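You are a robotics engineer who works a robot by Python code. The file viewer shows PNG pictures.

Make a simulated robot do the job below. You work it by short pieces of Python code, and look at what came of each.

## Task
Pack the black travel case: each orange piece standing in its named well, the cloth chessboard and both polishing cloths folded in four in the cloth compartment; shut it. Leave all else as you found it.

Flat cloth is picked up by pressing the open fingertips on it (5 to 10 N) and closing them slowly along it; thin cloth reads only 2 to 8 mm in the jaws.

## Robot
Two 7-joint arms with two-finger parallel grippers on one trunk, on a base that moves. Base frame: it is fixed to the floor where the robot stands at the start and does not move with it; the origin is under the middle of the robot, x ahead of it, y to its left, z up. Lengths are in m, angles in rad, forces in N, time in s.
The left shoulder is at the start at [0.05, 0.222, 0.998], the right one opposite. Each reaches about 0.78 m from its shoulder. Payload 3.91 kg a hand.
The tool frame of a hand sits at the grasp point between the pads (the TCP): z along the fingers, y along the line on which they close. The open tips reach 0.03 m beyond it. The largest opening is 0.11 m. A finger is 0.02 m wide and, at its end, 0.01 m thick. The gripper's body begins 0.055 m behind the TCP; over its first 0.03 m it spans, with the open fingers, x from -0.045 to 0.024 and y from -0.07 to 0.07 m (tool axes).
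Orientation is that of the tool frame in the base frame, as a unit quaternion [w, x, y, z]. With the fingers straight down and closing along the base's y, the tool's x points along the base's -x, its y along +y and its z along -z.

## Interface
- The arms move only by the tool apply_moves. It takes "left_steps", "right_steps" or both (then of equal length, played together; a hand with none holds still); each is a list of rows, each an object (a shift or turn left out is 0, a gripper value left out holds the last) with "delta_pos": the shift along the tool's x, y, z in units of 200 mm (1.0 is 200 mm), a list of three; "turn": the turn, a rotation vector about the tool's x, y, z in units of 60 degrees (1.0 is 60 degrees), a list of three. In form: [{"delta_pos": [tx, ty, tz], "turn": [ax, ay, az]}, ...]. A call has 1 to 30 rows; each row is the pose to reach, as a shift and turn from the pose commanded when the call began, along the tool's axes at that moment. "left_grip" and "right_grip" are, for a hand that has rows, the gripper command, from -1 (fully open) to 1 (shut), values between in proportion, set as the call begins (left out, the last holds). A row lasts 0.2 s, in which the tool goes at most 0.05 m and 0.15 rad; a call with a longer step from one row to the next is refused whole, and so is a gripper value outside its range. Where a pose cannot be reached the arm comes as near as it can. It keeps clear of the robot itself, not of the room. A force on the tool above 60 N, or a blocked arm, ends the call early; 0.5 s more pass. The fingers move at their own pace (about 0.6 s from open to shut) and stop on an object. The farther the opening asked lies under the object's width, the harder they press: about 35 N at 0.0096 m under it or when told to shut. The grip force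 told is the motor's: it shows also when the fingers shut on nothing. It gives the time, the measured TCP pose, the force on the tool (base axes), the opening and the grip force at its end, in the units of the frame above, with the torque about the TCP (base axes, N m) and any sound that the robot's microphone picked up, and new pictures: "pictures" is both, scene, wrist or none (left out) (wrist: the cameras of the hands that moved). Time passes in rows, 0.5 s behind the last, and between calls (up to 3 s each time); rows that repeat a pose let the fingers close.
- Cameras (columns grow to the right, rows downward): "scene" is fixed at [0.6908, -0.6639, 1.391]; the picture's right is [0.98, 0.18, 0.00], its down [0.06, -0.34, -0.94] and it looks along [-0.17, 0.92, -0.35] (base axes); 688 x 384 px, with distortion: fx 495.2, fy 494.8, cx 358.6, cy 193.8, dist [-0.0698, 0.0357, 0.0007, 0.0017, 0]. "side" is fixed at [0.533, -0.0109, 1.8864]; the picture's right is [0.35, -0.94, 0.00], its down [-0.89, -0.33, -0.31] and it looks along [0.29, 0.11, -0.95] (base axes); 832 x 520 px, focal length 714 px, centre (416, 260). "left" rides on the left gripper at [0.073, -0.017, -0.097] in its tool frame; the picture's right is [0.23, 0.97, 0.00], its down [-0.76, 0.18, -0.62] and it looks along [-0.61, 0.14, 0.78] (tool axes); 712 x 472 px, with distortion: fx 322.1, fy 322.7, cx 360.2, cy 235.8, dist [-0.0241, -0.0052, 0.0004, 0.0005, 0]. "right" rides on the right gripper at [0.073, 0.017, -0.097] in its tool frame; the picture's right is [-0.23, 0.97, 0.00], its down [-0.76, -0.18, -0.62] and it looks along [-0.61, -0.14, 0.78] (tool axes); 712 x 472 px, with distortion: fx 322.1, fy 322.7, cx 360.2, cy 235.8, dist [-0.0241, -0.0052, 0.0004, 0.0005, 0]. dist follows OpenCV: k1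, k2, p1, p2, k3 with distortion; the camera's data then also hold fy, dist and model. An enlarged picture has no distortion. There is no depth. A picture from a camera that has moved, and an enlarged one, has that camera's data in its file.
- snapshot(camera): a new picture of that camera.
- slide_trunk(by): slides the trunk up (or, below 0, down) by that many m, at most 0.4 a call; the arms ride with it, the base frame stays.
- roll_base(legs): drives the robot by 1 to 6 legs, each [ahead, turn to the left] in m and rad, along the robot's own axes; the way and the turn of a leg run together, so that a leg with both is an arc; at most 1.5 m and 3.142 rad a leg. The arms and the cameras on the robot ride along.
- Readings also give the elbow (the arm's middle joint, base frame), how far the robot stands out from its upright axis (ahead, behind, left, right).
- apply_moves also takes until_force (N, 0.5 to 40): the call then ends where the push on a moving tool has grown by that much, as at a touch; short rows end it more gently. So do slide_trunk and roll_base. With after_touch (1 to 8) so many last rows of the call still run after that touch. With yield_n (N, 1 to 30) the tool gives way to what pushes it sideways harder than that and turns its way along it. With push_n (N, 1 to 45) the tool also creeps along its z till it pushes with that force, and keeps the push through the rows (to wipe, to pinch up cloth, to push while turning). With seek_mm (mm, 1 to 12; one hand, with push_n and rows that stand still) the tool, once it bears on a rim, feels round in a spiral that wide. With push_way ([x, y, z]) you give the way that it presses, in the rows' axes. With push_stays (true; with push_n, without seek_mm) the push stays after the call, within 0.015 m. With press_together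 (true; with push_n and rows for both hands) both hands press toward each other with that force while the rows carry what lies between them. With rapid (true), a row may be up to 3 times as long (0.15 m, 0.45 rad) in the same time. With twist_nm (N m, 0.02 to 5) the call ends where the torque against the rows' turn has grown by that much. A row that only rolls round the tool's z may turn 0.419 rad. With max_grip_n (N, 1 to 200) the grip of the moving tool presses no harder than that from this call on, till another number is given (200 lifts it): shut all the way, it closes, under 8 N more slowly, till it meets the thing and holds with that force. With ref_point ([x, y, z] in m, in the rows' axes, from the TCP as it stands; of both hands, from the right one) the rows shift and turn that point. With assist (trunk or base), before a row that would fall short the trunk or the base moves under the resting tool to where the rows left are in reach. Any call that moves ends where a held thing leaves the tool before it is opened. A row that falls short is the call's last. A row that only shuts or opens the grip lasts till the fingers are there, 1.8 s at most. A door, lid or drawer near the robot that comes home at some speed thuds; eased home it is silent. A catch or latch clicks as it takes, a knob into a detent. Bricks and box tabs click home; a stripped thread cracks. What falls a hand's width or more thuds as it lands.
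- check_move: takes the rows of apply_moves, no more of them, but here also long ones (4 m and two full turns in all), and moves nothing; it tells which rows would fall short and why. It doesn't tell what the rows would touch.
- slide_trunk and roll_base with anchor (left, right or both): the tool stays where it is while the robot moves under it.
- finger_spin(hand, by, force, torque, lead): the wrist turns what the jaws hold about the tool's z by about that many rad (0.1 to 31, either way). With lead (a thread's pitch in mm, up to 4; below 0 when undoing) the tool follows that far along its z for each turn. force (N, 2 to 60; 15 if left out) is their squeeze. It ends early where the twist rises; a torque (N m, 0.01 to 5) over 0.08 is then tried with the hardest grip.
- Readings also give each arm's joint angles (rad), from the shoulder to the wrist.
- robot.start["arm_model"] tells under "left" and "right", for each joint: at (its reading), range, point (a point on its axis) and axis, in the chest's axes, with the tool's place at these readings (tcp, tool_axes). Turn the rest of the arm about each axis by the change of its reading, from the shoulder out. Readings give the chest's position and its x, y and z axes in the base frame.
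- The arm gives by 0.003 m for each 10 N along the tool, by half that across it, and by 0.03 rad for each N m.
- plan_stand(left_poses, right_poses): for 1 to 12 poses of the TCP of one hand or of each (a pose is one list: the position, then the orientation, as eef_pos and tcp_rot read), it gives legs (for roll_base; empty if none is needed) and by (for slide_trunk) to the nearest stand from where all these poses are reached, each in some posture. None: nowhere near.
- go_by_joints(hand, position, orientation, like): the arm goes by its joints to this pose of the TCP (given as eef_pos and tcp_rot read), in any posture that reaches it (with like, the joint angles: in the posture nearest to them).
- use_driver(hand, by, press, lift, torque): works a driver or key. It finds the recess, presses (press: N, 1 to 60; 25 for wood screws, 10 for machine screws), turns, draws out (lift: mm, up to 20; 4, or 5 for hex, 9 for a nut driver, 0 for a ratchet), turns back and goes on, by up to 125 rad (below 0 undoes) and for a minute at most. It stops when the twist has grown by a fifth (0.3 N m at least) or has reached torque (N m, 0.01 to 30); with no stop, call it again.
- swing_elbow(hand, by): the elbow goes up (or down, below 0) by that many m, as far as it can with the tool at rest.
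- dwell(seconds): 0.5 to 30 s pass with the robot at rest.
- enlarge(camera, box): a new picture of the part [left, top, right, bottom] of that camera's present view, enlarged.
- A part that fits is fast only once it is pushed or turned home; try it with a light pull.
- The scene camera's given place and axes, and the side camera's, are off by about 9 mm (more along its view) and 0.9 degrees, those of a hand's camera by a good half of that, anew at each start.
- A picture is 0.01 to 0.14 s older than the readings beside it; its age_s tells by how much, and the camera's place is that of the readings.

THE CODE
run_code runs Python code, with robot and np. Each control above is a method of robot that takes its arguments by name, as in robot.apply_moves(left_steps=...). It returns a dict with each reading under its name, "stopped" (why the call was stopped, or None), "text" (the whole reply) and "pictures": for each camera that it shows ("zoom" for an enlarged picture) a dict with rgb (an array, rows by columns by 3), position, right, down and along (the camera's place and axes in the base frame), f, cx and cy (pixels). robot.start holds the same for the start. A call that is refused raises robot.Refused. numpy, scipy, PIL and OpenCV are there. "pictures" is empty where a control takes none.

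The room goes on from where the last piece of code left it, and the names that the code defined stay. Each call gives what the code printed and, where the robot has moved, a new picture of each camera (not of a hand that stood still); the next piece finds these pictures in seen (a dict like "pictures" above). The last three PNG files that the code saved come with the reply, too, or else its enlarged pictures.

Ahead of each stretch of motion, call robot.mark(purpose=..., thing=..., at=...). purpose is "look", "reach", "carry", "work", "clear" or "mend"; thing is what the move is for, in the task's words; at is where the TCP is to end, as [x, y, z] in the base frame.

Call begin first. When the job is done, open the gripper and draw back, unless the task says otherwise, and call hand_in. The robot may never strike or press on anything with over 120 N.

Request:
begin()

```text
The code runs in /workdir/runs/start0.
time_s: 0.0
left_eef_pos: [0.5044, 0.2238, 1.1583]
left_tcp_rot: [0.001, 0.0, 1.0, 0.001]
left_wrist_force: [0.0, 0.0, 0.0]
left_torque: [0.0, 0.0, 0.0]
left_grip_width: 0.11
left_gripper_force: 0.0
left_joint angles: [2.426, 0.201, -2.367, 0.571, 2.461, -2.011, 0.223]
left_elbow: [0.254, 0.268, 1.211]
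right_eef_pos: [0.3147, -0.1327, 1.1448]
right_tcp_rot: [0.0, 0.0, 1.0, 0.001]
right_wrist_force: [0.0, 0.0, 0.0]
right_torque: [0.0, 0.0, 0.0]
right_grip_width: 0.11
right_gripper_force: 0.0
right_joint angles: [2.756, 0.529, -1.965, 1.597, -0.578, 1.84, -2.145]
right_elbow: [0.157, -0.357, 1.242]
trunk travel left (down, up): [-0.24, 0.242]
robot x, y, heading: [-0.0033, -0.0046, -0.001]
stands out: [0.55, 0.29, 0.34, 0.43]
chest position: [-0.0, -0.0, 0.9983]
chest axes: [[1.0, 0.0, 0.0], [0.0, 1.0, 0.0], [0.0, 0.0, 1.0]]
at 0 s; pictures: scene, right, left, side
```

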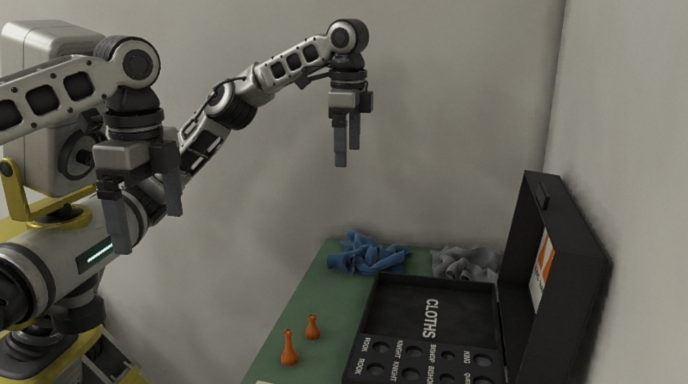

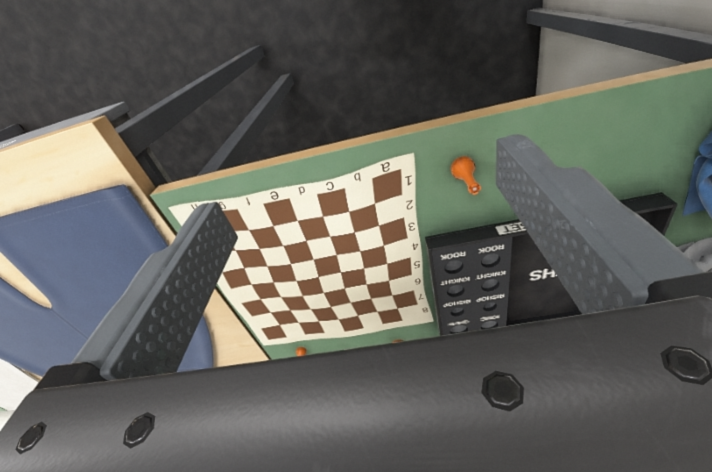

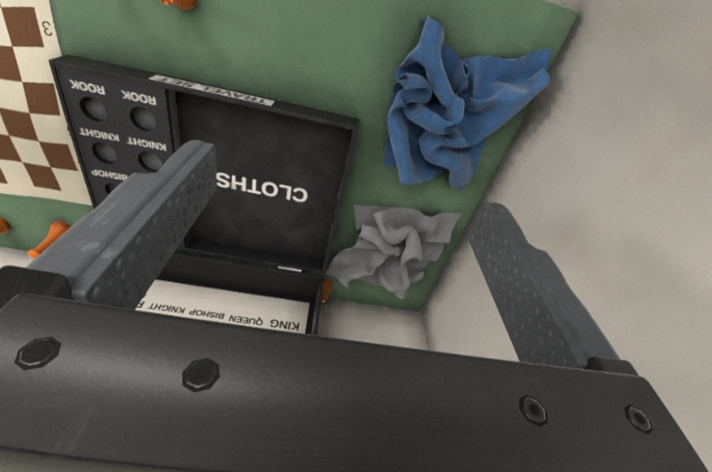

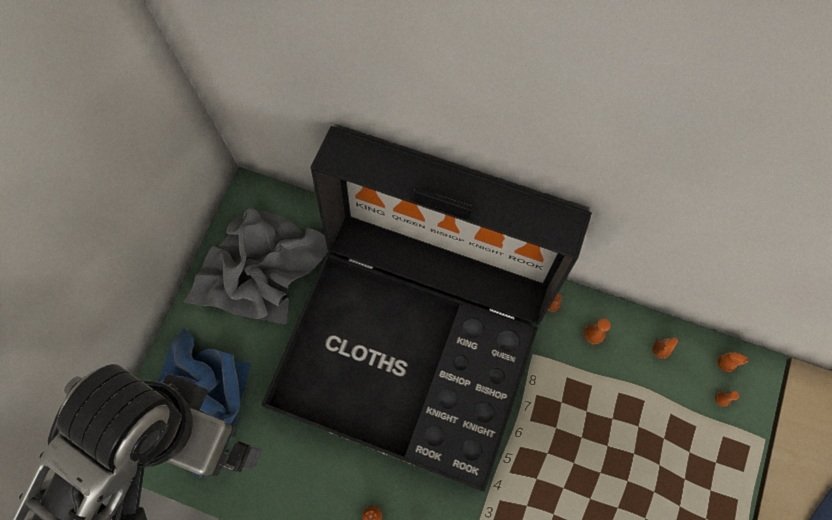

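```python
import json
print(robot.start.keys())
for k,v in robot.start['pictures'].items():
    print(k, {a:(b if a!='rgb' else b.shape) for a,b in v.items()})
print(robot.start['arm_model'])
print([m for m in dir(robot) if not m.startswith('_')])
r=robot.enlarge(camera='side', box=[520,260,780,440])
r=robot.enlarge(camera='side', box=[300,140,600,330])
r=robot.enlarge(camera='side', box=[380,290,580,500])
```

```text
dict_keys(['stopped', 'text', 'time_s', 'left_eef_pos', 'left_tcp_rot', 'left_wrist_force', 'left_torque', 'left_grip_width', 'left_gripper_force', 'left_joint angles', 'left_elbow', 'right_eef_pos', 'right_tcp_rot', 'right_wrist_force', 'right_torque', 'right_grip_width', 'right_gripper_force', 'right_joint angles', 'right_elbow', 'trunk travel left (down, up)', 'robot x, y, heading', 'stands out', 'chest position', 'chest axes', 'pictures', 'arm_model'])
scene {'position': array([ 0.6908, -0.6639,  1.391 ]), 'right': array([0.9837, 0.1798, 0.    ]), 'down': array([ 0.0624, -0.3416, -0.9378]), 'along': array([-0.1686,  0.9225, -0.3473]), 'f': 495.2, 'cx': 358.6, 'cy': 193.8, 'fy': 494.8, 'dist': array([-0.0698,  0.0357,  0.0007,  0.0017,  0.    ]), 'model': 'radial', 'age_s': 0.03, 'rgb': (384, 688, 3)}
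right {'position': array([ 0.2416, -0.1146,  1.2422]), 'right': array([0.2285, 0.9736, 0.0014]), 'down': array([ 0.7605, -0.1793,  0.6241]), 'along': array([ 0.6079, -0.1416, -0.7814]), 'f': 322.1, 'cx': 360.2, 'cy': 235.8, 'fy': 322.7, 'dist': array([-0.0241, -0.0052,  0.0004,  0.0005,  0.    ]), 'model': 'radial', 'age_s': 0.051, 'rgb': (472, 712, 3)}
left {'position': array([0.4309, 0.2068, 1.2553]), 'right': array([-0.2254,  0.9743,  0.0012]), 'down': array([0.7601, 0.175 , 0.6259]), 'along': array([ 0.6095,  0.1419, -0.7799]), 'f': 322.1, 'cx': 360.2, 'cy': 235.8, 'fy': 322.7, 'dist': array([-0.0241, -0.0052,  0.0004,  0.0005,  0.    ]), 'model': 'radial', 'age_s': 0.03, 'rgb': (472, 712, 3)}
side {'position': array([ 0.533 , -0.0109,  1.8864]), 'right': array([ 0.3495, -0.9369,  0.    ]), 'down': array([-0.8907, -0.3323, -0.3102]), 'along': array([ 0.2907,  0.1084, -0.9507]), 'f': 714.3, 'cx': 416.0, 'cy': 260.0, 'age_s': 0.053, 'rgb': (520, 832, 3)}
{'left': {'at': [2.42671, 0.20106, -2.36649, 0.57037, 2.46161, -2.01027, 0.2241], 'range': [[-1.15192, 2.96706], [-0.40143, 2.56563], [-2.56563, 2.56563], [0.03491, 2.51327], [-2.86234, 2.86234], [-2.00713, 2.00713], [-3.00197, 3.00197]], 'point': [[0.05, 0.1578, 0.0], [0.05, 0.2222, 0.0], [0.1074, 0.2401, 0.0661], [0.2538, 0.2679, 0.2129], [0.3313, 0.263, 0.2664], [0.504, 0.2234, 0.35], [0.5041, 0.2235, 0.295]], 'axis': [[0.0, -1.0, 0.0], [-0.7551, 0.0, 0.6556], [-0.6424, -0.1996, -0.7399], [0.4349, 0.7, -0.5665], [-0.8814, 0.2022, -0.4268], [-0.2224, -0.975, -0.0028], [-0.002, -0.0024, 1.0]], 'slides': [False, False, False, False, False, False, False], 'tcp': [0.5044, 0.2238, 0.16], 'tool_axes': [[-1.0, 0.0002, -0.002], [0.0002, 1.0, 0.0024], [0.002, 0.0024, -1.0]]}, 'right': {'at': [2.75553, 0.52936, -1.96489, 1.59715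, -0.5784, 1.8387, -2.14414], 'range': [[-1.15192, 2.96706], [-0.40143, 2.56563], [-2.56563, 2.56563], [0.03491, 2.51327], [-2.86234, 2.86234], [-2.00713, 2.00713], [-3.00197, 3.00197]], 'point': [[0.05, -0.1578, 0.0], [0.05, -0.2222, 0.0], [0.079, -0.2673, 0.0714], [0.1574, -0.3566, 0.2437], [0.2123, -0.2916, 0.2844], [0.3146, -0.133, 0.3365], [0.3147, -0.1329, 0.2815]], 'axis': [[0.0, -1.0, 0.0], [0.9264, 0.0, -0.3766], [0.3251, -0.5049, 0.7996], [-0.7823, 0.3314, 0.5274], [0.5226, 0.81, 0.2662], [-0.8404, 0.542, 0.0005], [0.0004, 0.0015, -1.0]], 'slides': [False, False, False, False, False, False, False], 'tcp': [0.3147, -0.1327, 0.1465], 'tool_axes': [[-1.0, -0.0006, -0.0004], [-0.0006, 1.0, 0.0015], [0.0004, 0.0015, -1.0]]}}
['Refused', 'start']
at 0 s; pictures: 002_zoom.png, 003_zoom.png, 004_zoom.png
```

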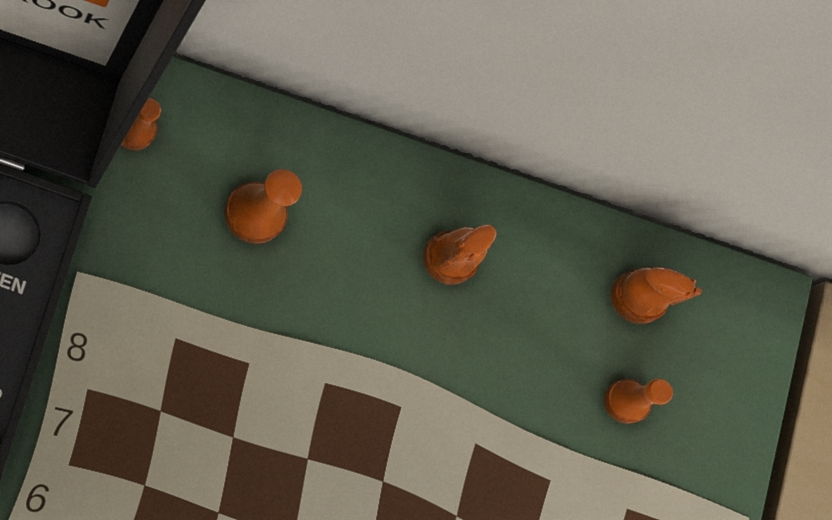

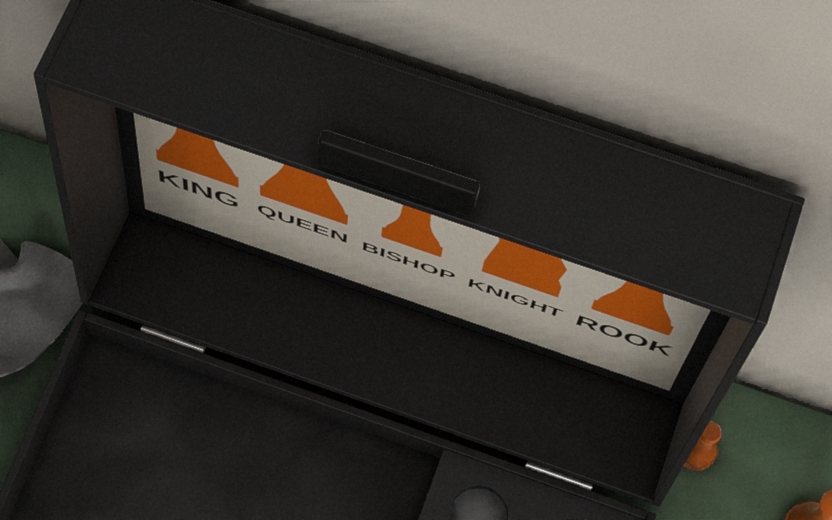

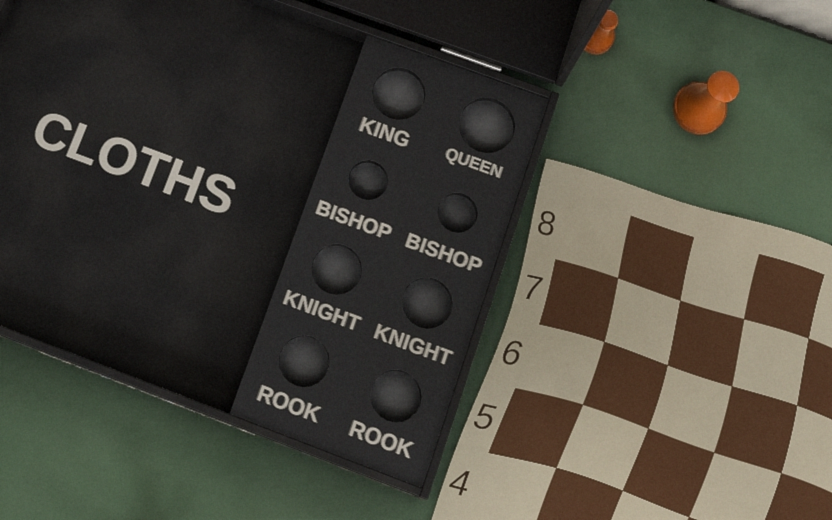

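```python
r1=robot.enlarge(camera='scene', box=[240,290,380,384])
r2=robot.enlarge(camera='left', box=[270,230,400,340])
r3=robot.enlarge(camera='scene', box=[310,160,620,384])
print(r1.keys()); print({a:(b if a!='rgb' else b.shape) for a,b in r1['pictures']['zoom'].items()})
```

```text
dict_keys(['stopped', 'text', '3.97 times; it has an f, cx and cy of its own', 'pictures'])
{'position': array([ 0.6908, -0.6639,  1.391 ]), 'right': array([0.9837, 0.1798, 0.    ]), 'down': array([ 0.0624, -0.3416, -0.9378]), 'along': array([-0.1686,  0.9225, -0.3473]), 'f': 1963.8, 'cx': 539.9, 'cy': -382.6, 'age_s': 0.03, 'rgb': (382, 688, 3)}
at 0 s; pictures: 005_zoom.png, 006_zoom.png, 007_zoom.png
```

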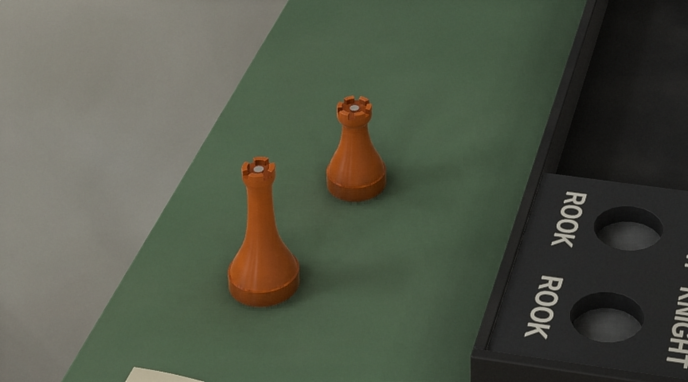

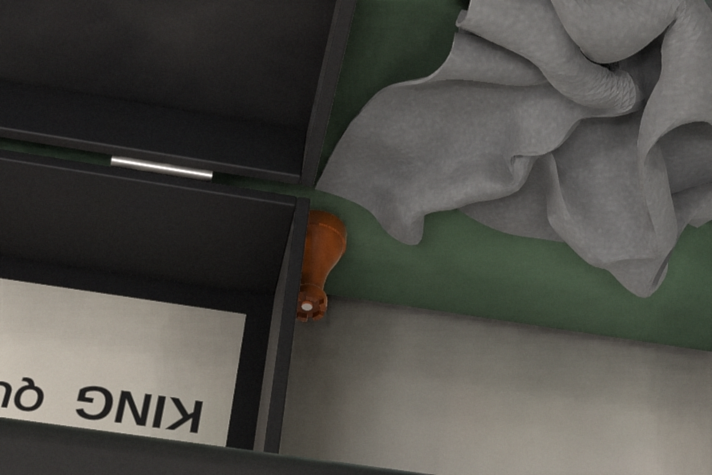

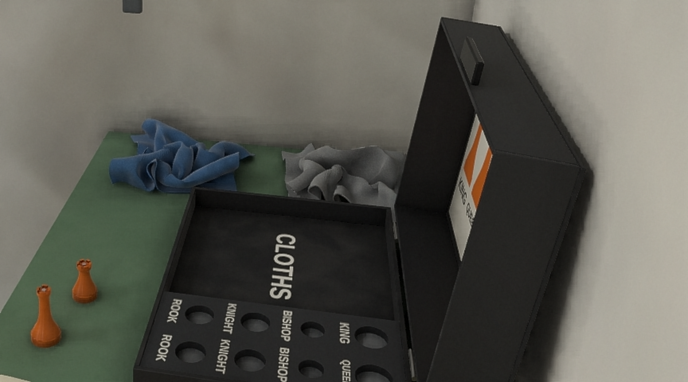

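```python
import cv2, numpy as np
from PIL import Image, ImageDraw
from scipy.spatial.transform import Rotation as Rot
np.set_printoptions(precision=4, suppress=True, linewidth=160)
S0=robot.start['pictures']
def Kof(p): return np.array([[p['f'],0,p['cx']],[0,p.get('fy',p['f']),p['cy']],[0,0,1.]])
def Rof(p):
    R=np.array([p['right'],p['down'],p['along']],float).T
    u,s,vt=np.linalg.svd(R); return u@vt
def ray(p,uv):
    d=p.get('dist'); d=np.zeros(5) if d is None else np.array(d,float)
    n=cv2.undistortPoints(np.array(uv,float).reshape(1,1,2),Kof(p),d).ravel()
    v=Rof(p)@np.array([n[0],n[1],1]); return np.array(p['position'],float), v/np.linalg.norm(v)
def onz(p,uv,z):
    o,v=ray(p,uv); return o+v*(z-o[2])/v[2]
def proj(p,X):
    X=np.array(X,float).reshape(-1,3); d=p.get('dist'); d=np.zeros(5) if d is None else np.array(d,float)
    Xc=(X-p['position'])@Rof(p)
    uv,_=cv2.projectPoints(Xc,np.zeros(3),np.zeros(3),Kof(p),d); return uv.reshape(-1,2)
def tri(obs):
    A=np.zeros((3,3)); b=np.zeros(3); rs=[ray(p,uv) for p,uv in obs]
    for o,v in rs:
        M=np.eye(3)-np.outer(v,v); A+=M; b+=M@o
    X=np.linalg.solve(A,b)
    return X,[round(float(np.linalg.norm(np.cross(X-o,v))),4) for o,v in rs]
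sc,sd,L0,R0=S0['scene'],S0['side'],S0['left'],S0['right']
print('table far-left corner',tri([(sd,(238,166)),(L0,(421,311))]))
print('table near-left corner',tri([(sc,(328,238)),(L0,(579,13))]))
print('case near-left top',tri([(sd,(264,405)),(L0,(359,120)),(sc,(378,274))]))
print('case near-right top',tri([(sd,(486,489)),(L0,(51,60)),(R0,(426,237))]))
print('case far-left top',tri([(sd,(328,254)),(L0,(326,270)),(sc,(497,283))]))
print('lid top-left front',tri([(sd,(312,167)),(sc,(526,170))]))
print('lid top-right front',tri([(sd,(577,255)),(sc,(552,248))]))
print('lid top-right back',tri([(sd,(591,210)),(sc,(612,262))]))
print('board a8',tri([(sd,(533,353)),(L0,(88,205)),(R0,(433,322))]))
for k in ['scene','side','left','right']:
    Image.fromarray(S0[k]['rgb']).save(f'start_{k}.png')
r1=robot.enlarge(camera='right', box=[150,130,520,370])
r2=robot.enlarge(camera='left', box=[300,0,600,320])
r3=robot.enlarge(camera='side', box=[140,180,360,440])
import os; print(os.listdir('.'))
```

```text
table far-left corner (array([0.8947, 0.4301, 0.8595]), [0.0054, 0.0054])
table near-left corner (array([0.4057, 0.4397, 0.8498]), [0.0045, 0.0045])
case near-left top (array([0.565 , 0.2332, 0.8746]), [0.0054, 0.0066, 0.0041])
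case near-right top (array([ 0.5637, -0.0956,  0.8749]), [0.0075, 0.0081, 0.0123])
case far-left top (array([0.8062, 0.2336, 0.88  ]), [0.0043, 0.0032, 0.0024])
lid top-left front (array([0.8347, 0.2318, 1.1201]), [0.0021, 0.0021])
lid top-right front (array([ 0.8305, -0.0914,  1.1226]), [0.0047, 0.0047])
lid top-right back (array([ 0.8988, -0.0926,  1.1091]), [0.0011, 0.0011])
board a8 (array([ 0.7594, -0.1024,  0.8804]), [0.0091, 0.0102, 0.0081])
['start_scene.png', 'start_side.png', 'now.json', '.link', '.new', '.mark', '.shown', 'start_right.png', 'printed.txt', 'start_left.png', 'pics']
at 0 s; pictures: start_side.png, start_left.png, start_right.png
```

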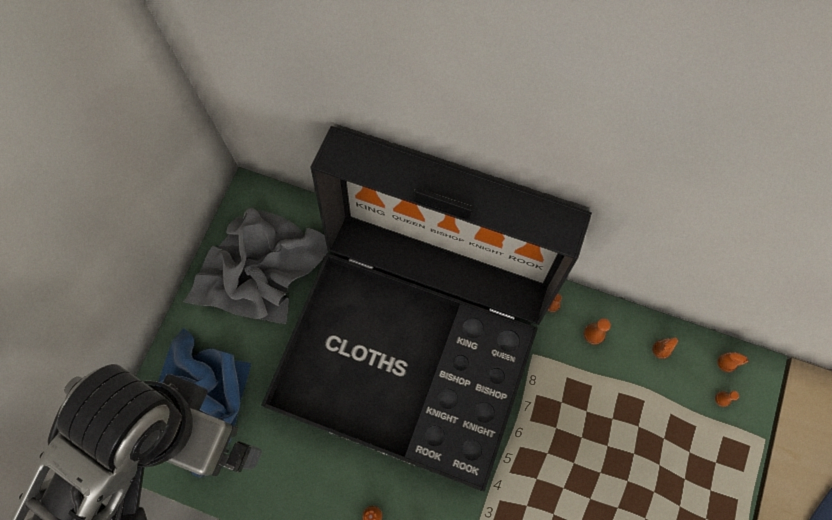

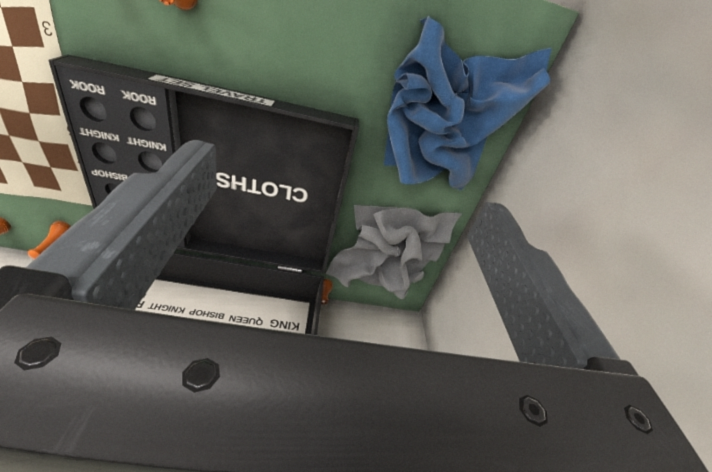

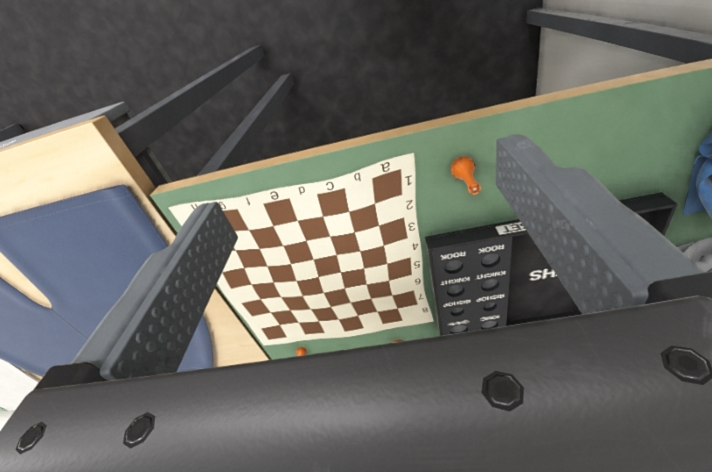

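```python
print(os.listdir('pics'))
Z={}
Z['r_board']=robot.enlarge(camera='right', box=[150,130,520,370])['pictures']['zoom']
Z['l_cloths']=robot.enlarge(camera='left', box=[300,0,600,320])['pictures']['zoom']
Z['s_cloths']=robot.enlarge(camera='side', box=[140,180,360,440])['pictures']['zoom']
```

```text
['001_scene.png', '001_right.png', '007_zoom.json', '004_zoom.png', '008_zoom.png', '000_scene.png', '003_zoom.json', '005_zoom.png', '000_left.json', '001_right.json', '000_left.png', '002_zoom.json', '000_scene.json', '007_zoom.png', '001_side.png', '001_side.json', '010_zoom.json', '008_zoom.json', '009_zoom.png', '000_right.png', '001_left.png', '001_left.json', '006_zoom.json', '006_zoom.png', '004_zoom.json', '000_side.json', '010_zoom.png', '003_zoom.png', '009_zoom.json', '002_zoom.png', '005_zoom.json', '001_scene.json', '000_right.json', '000_side.png']
at 0 s; pictures: 011_zoom.png, 012_zoom.png, 013_zoom.png
```

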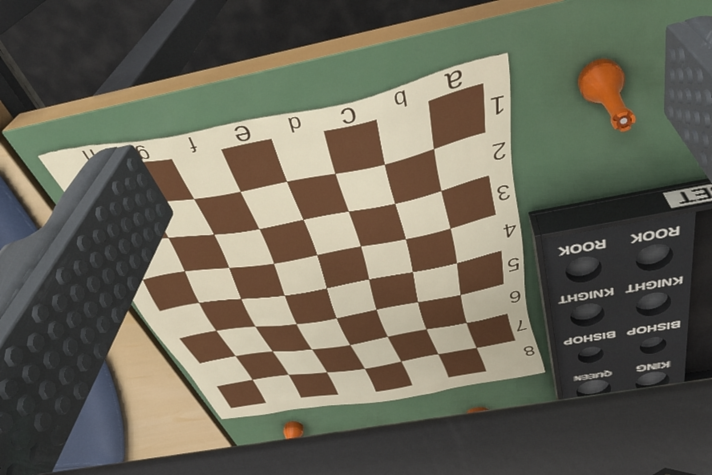

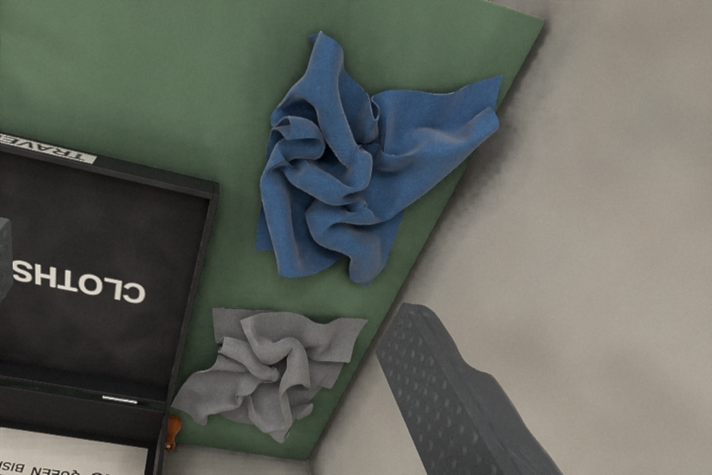

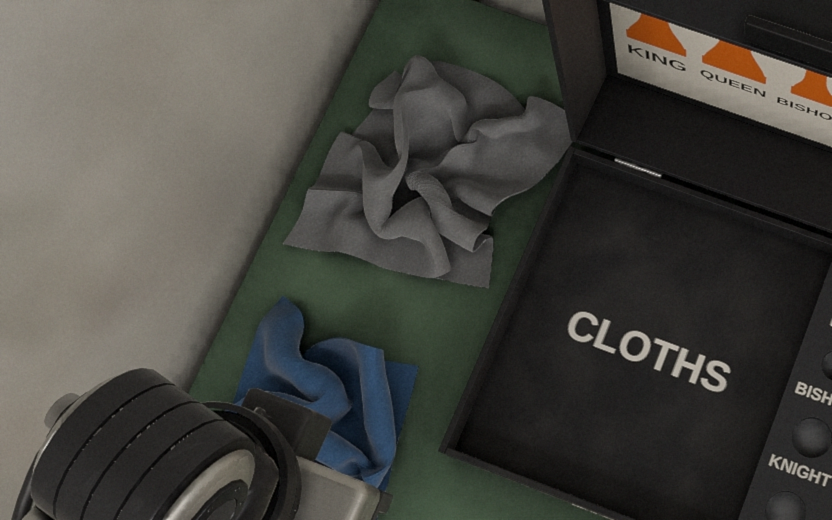

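```python
import time, pickle
SZ={'scene':(688,384),'side':(832,520),'left':(712,472),'right':(712,472)}
def zoom(cam,box):
    return robot.enlarge(camera=cam, box=[int(round(b)) for b in box])['pictures']['zoom']
def hires(cam,s=3,box=None):
    W,H=SZ[cam]
    if box is None: box=[0,0,W,H]
    tw,th=W/s,H/s
    nx=max(1,int(np.ceil((box[2]-box[0])/(tw*0.9)-0.1))); ny=max(1,int(np.ceil((box[3]-box[1])/(th*0.9)-0.1)))
    tiles=[]
    for j in range(ny):
        for i in range(nx):
            x0=box[0]+(0 if nx==1 else i*(box[2]-box[0]-tw)/(nx-1)); y0=box[1]+(0 if ny==1 else j*(box[3]-box[1]-th)/(ny-1))
            x0=min(max(x0,0),W-tw); y0=min(max(y0,0),H-th)
            tiles.append(zoom(cam,[x0,y0,x0+tw,y0+th]))
    b=S0[cam]; f=b['f']*s
    out={k:tiles[0][k] for k in ['position','right','down','along']}
    out['f']=f; out['cx']=(b['cx']-box[0])*s; out['cy']=(b['cy']-box[1])*s
    w,h=int((box[2]-box[0])*s),int((box[3]-box[1])*s)
    acc=np.zeros((h,w,3),np.float32); wt=np.zeros((h,w),np.float32)
    for t in tiles:
        k=f/t['f']; M=np.array([[k,0,out['cx']-k*t['cx']],[0,k,out['cy']-k*t['cy']]])
        hh,ww=t['rgb'].shape[:2]
        m=np.minimum(np.minimum(np.arange(ww),np.arange(ww)[::-1])[None,:],np.minimum(np.arange(hh),np.arange(hh)[::-1])[:,None]).astype(np.float32)
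        m=np.clip(m,0,20)+0.0
        a=cv2.warpAffine(t['rgb'].astype(np.float32),M,(w,h),borderMode=cv2.BORDER_REPLICATE); mm=cv2.warpAffine(m,M,(w,h))
        acc+=a*mm[...,None]; wt+=mm
    out['rgb']=(acc/np.maximum(wt,1e-6)[...,None]).clip(0,255).astype(np.uint8); out['cam']=cam
    return out
t=time.time()
H0={c:hires(c,3) for c in ['side','scene','left','right']}
print(time.time()-t)
def gam(im,g=0.6): return (255*(im/255.)**g).astype(np.uint8)
def save(im,name,g=None):
    Image.fromarray(im if g is None else gam(im,g)).save(name)
save(H0['side']['rgb'][300:,450:],'h_side.png',0.7)
save(H0['left']['rgb'][:1100,:1800],'h_left.png',0.7)
save(H0['right']['rgb'][100:1150,400:],'h_right.png',0.8)
```

```text
32.257667541503906
at 0 s; pictures: h_left.png, h_right.png
```

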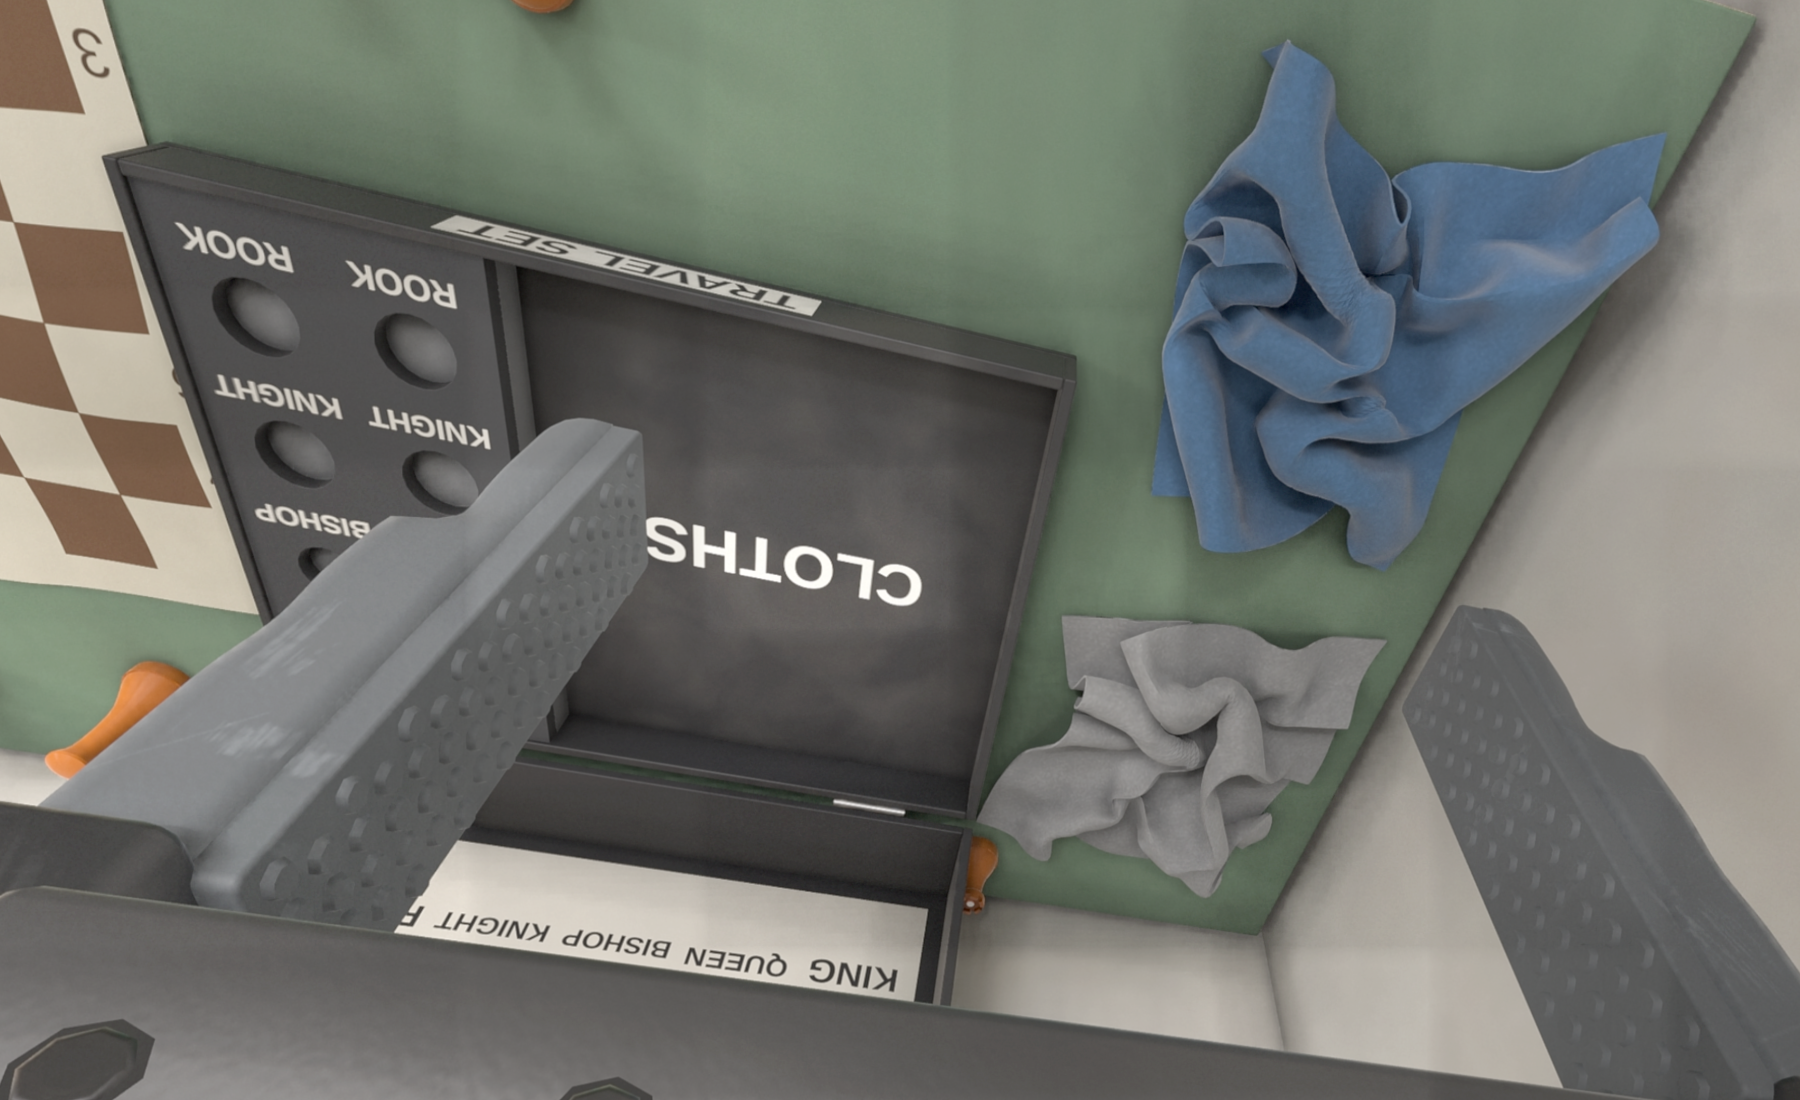

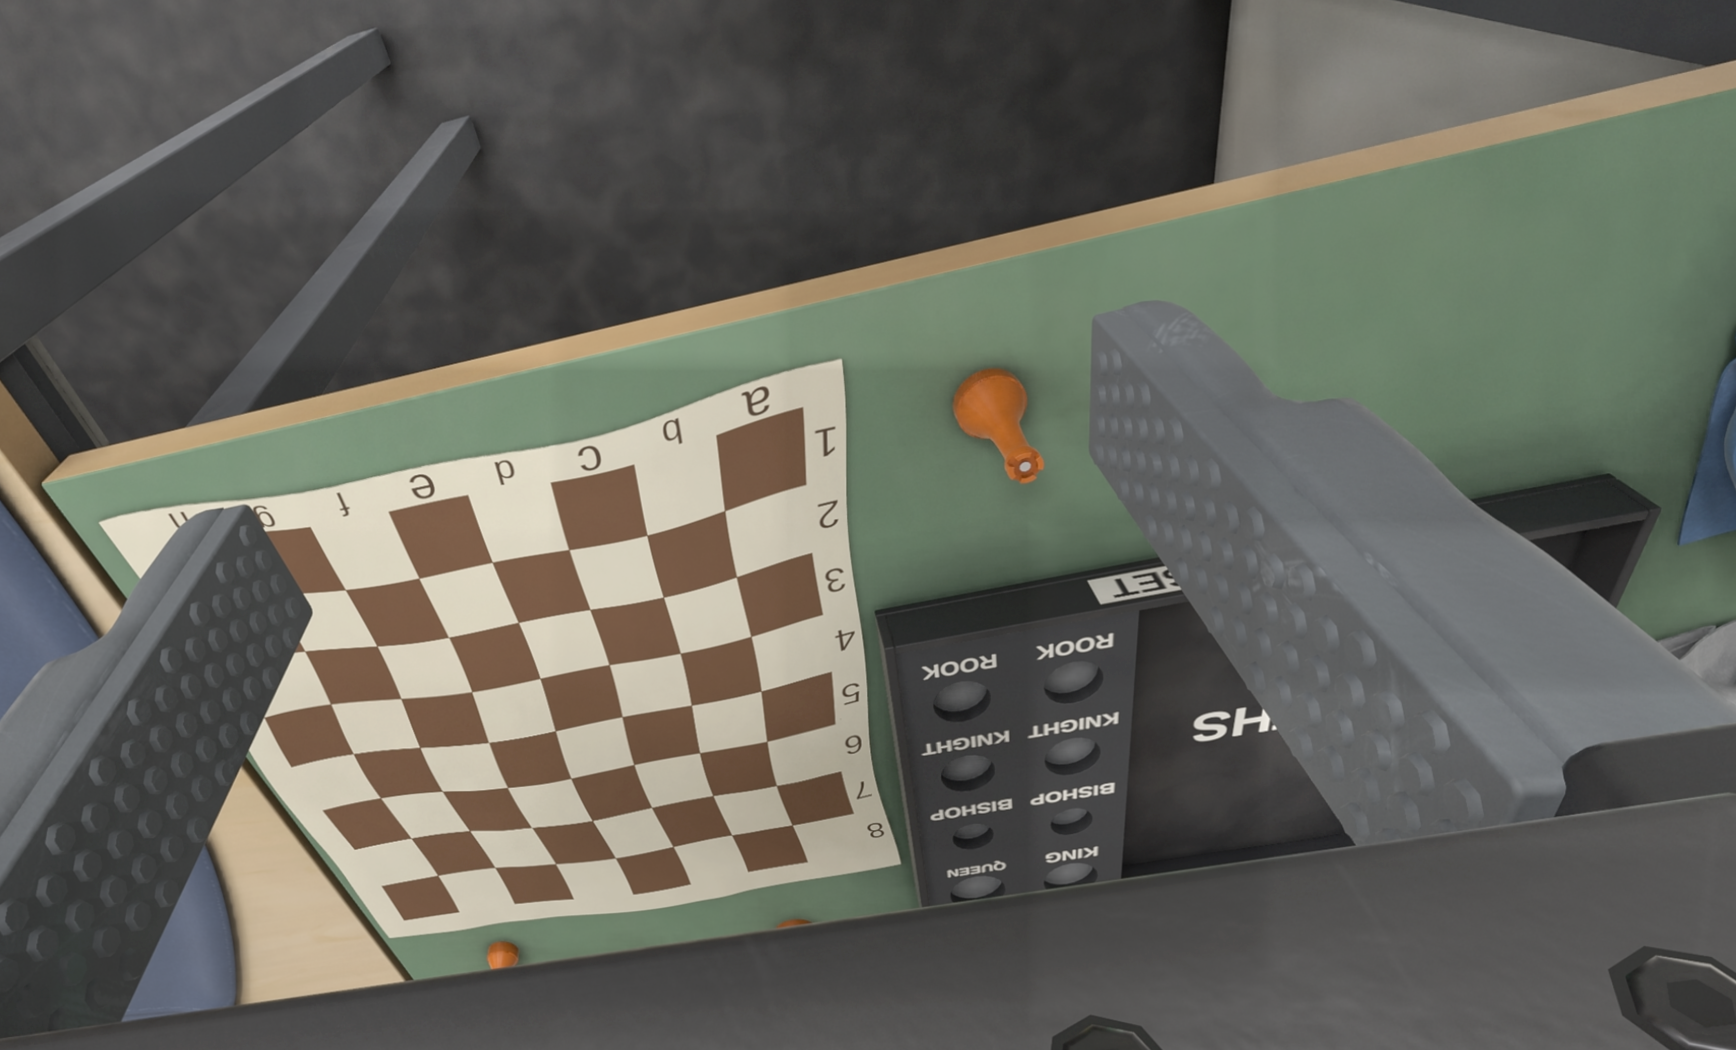

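View /workdir/runs/start0/h_side.png

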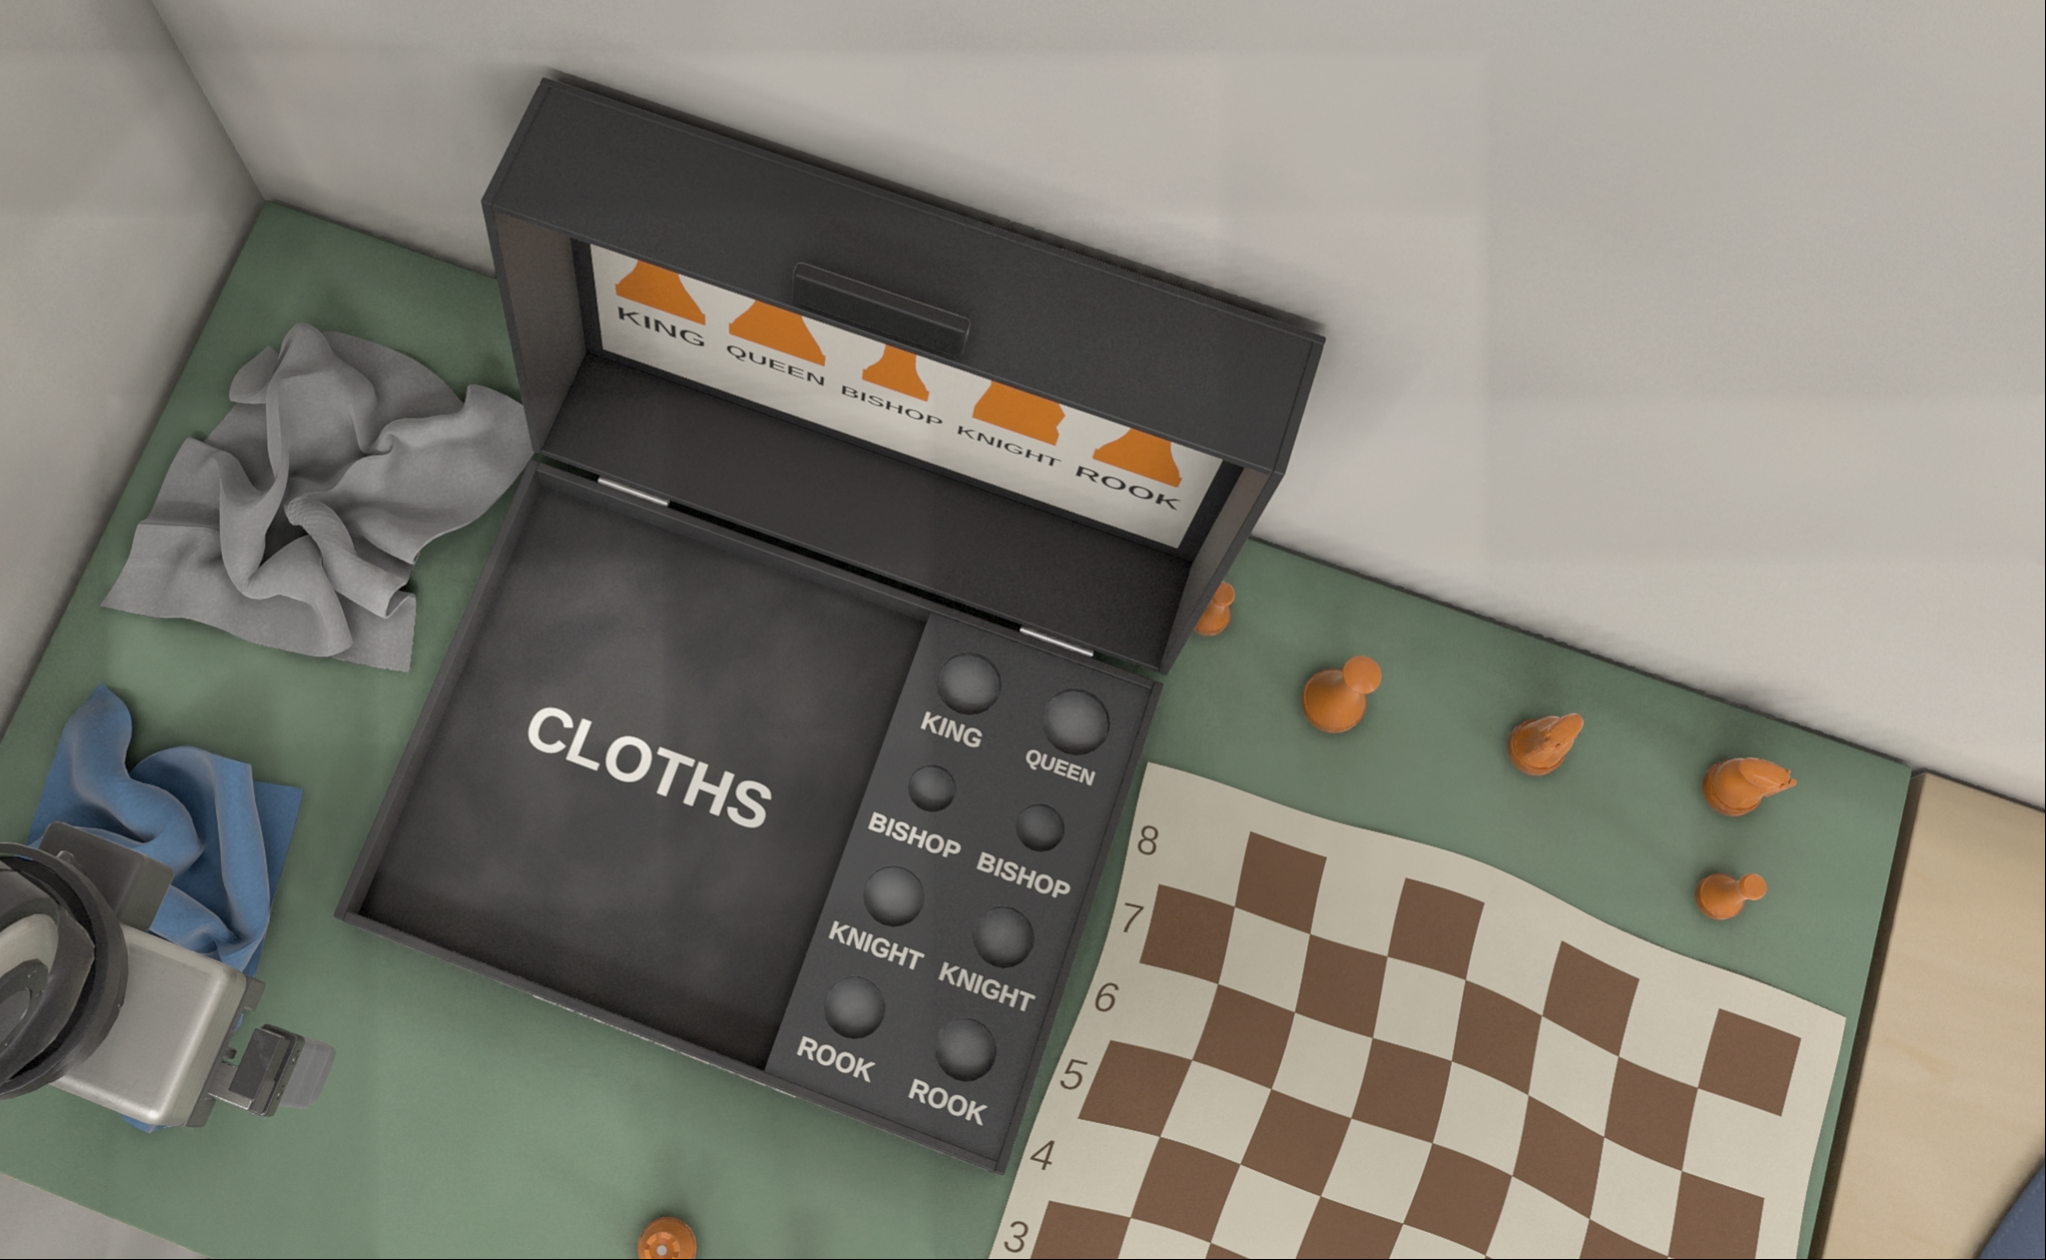

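```python
save(H0['scene']['rgb'][450:,650:1900],'h_scene.png',0.6)
save(H0['side']['rgb'][330:1560,400:1900],'h_side2.png',0.6)
```

```text
at 0 s; pictures: h_scene.png, h_side2.png
```

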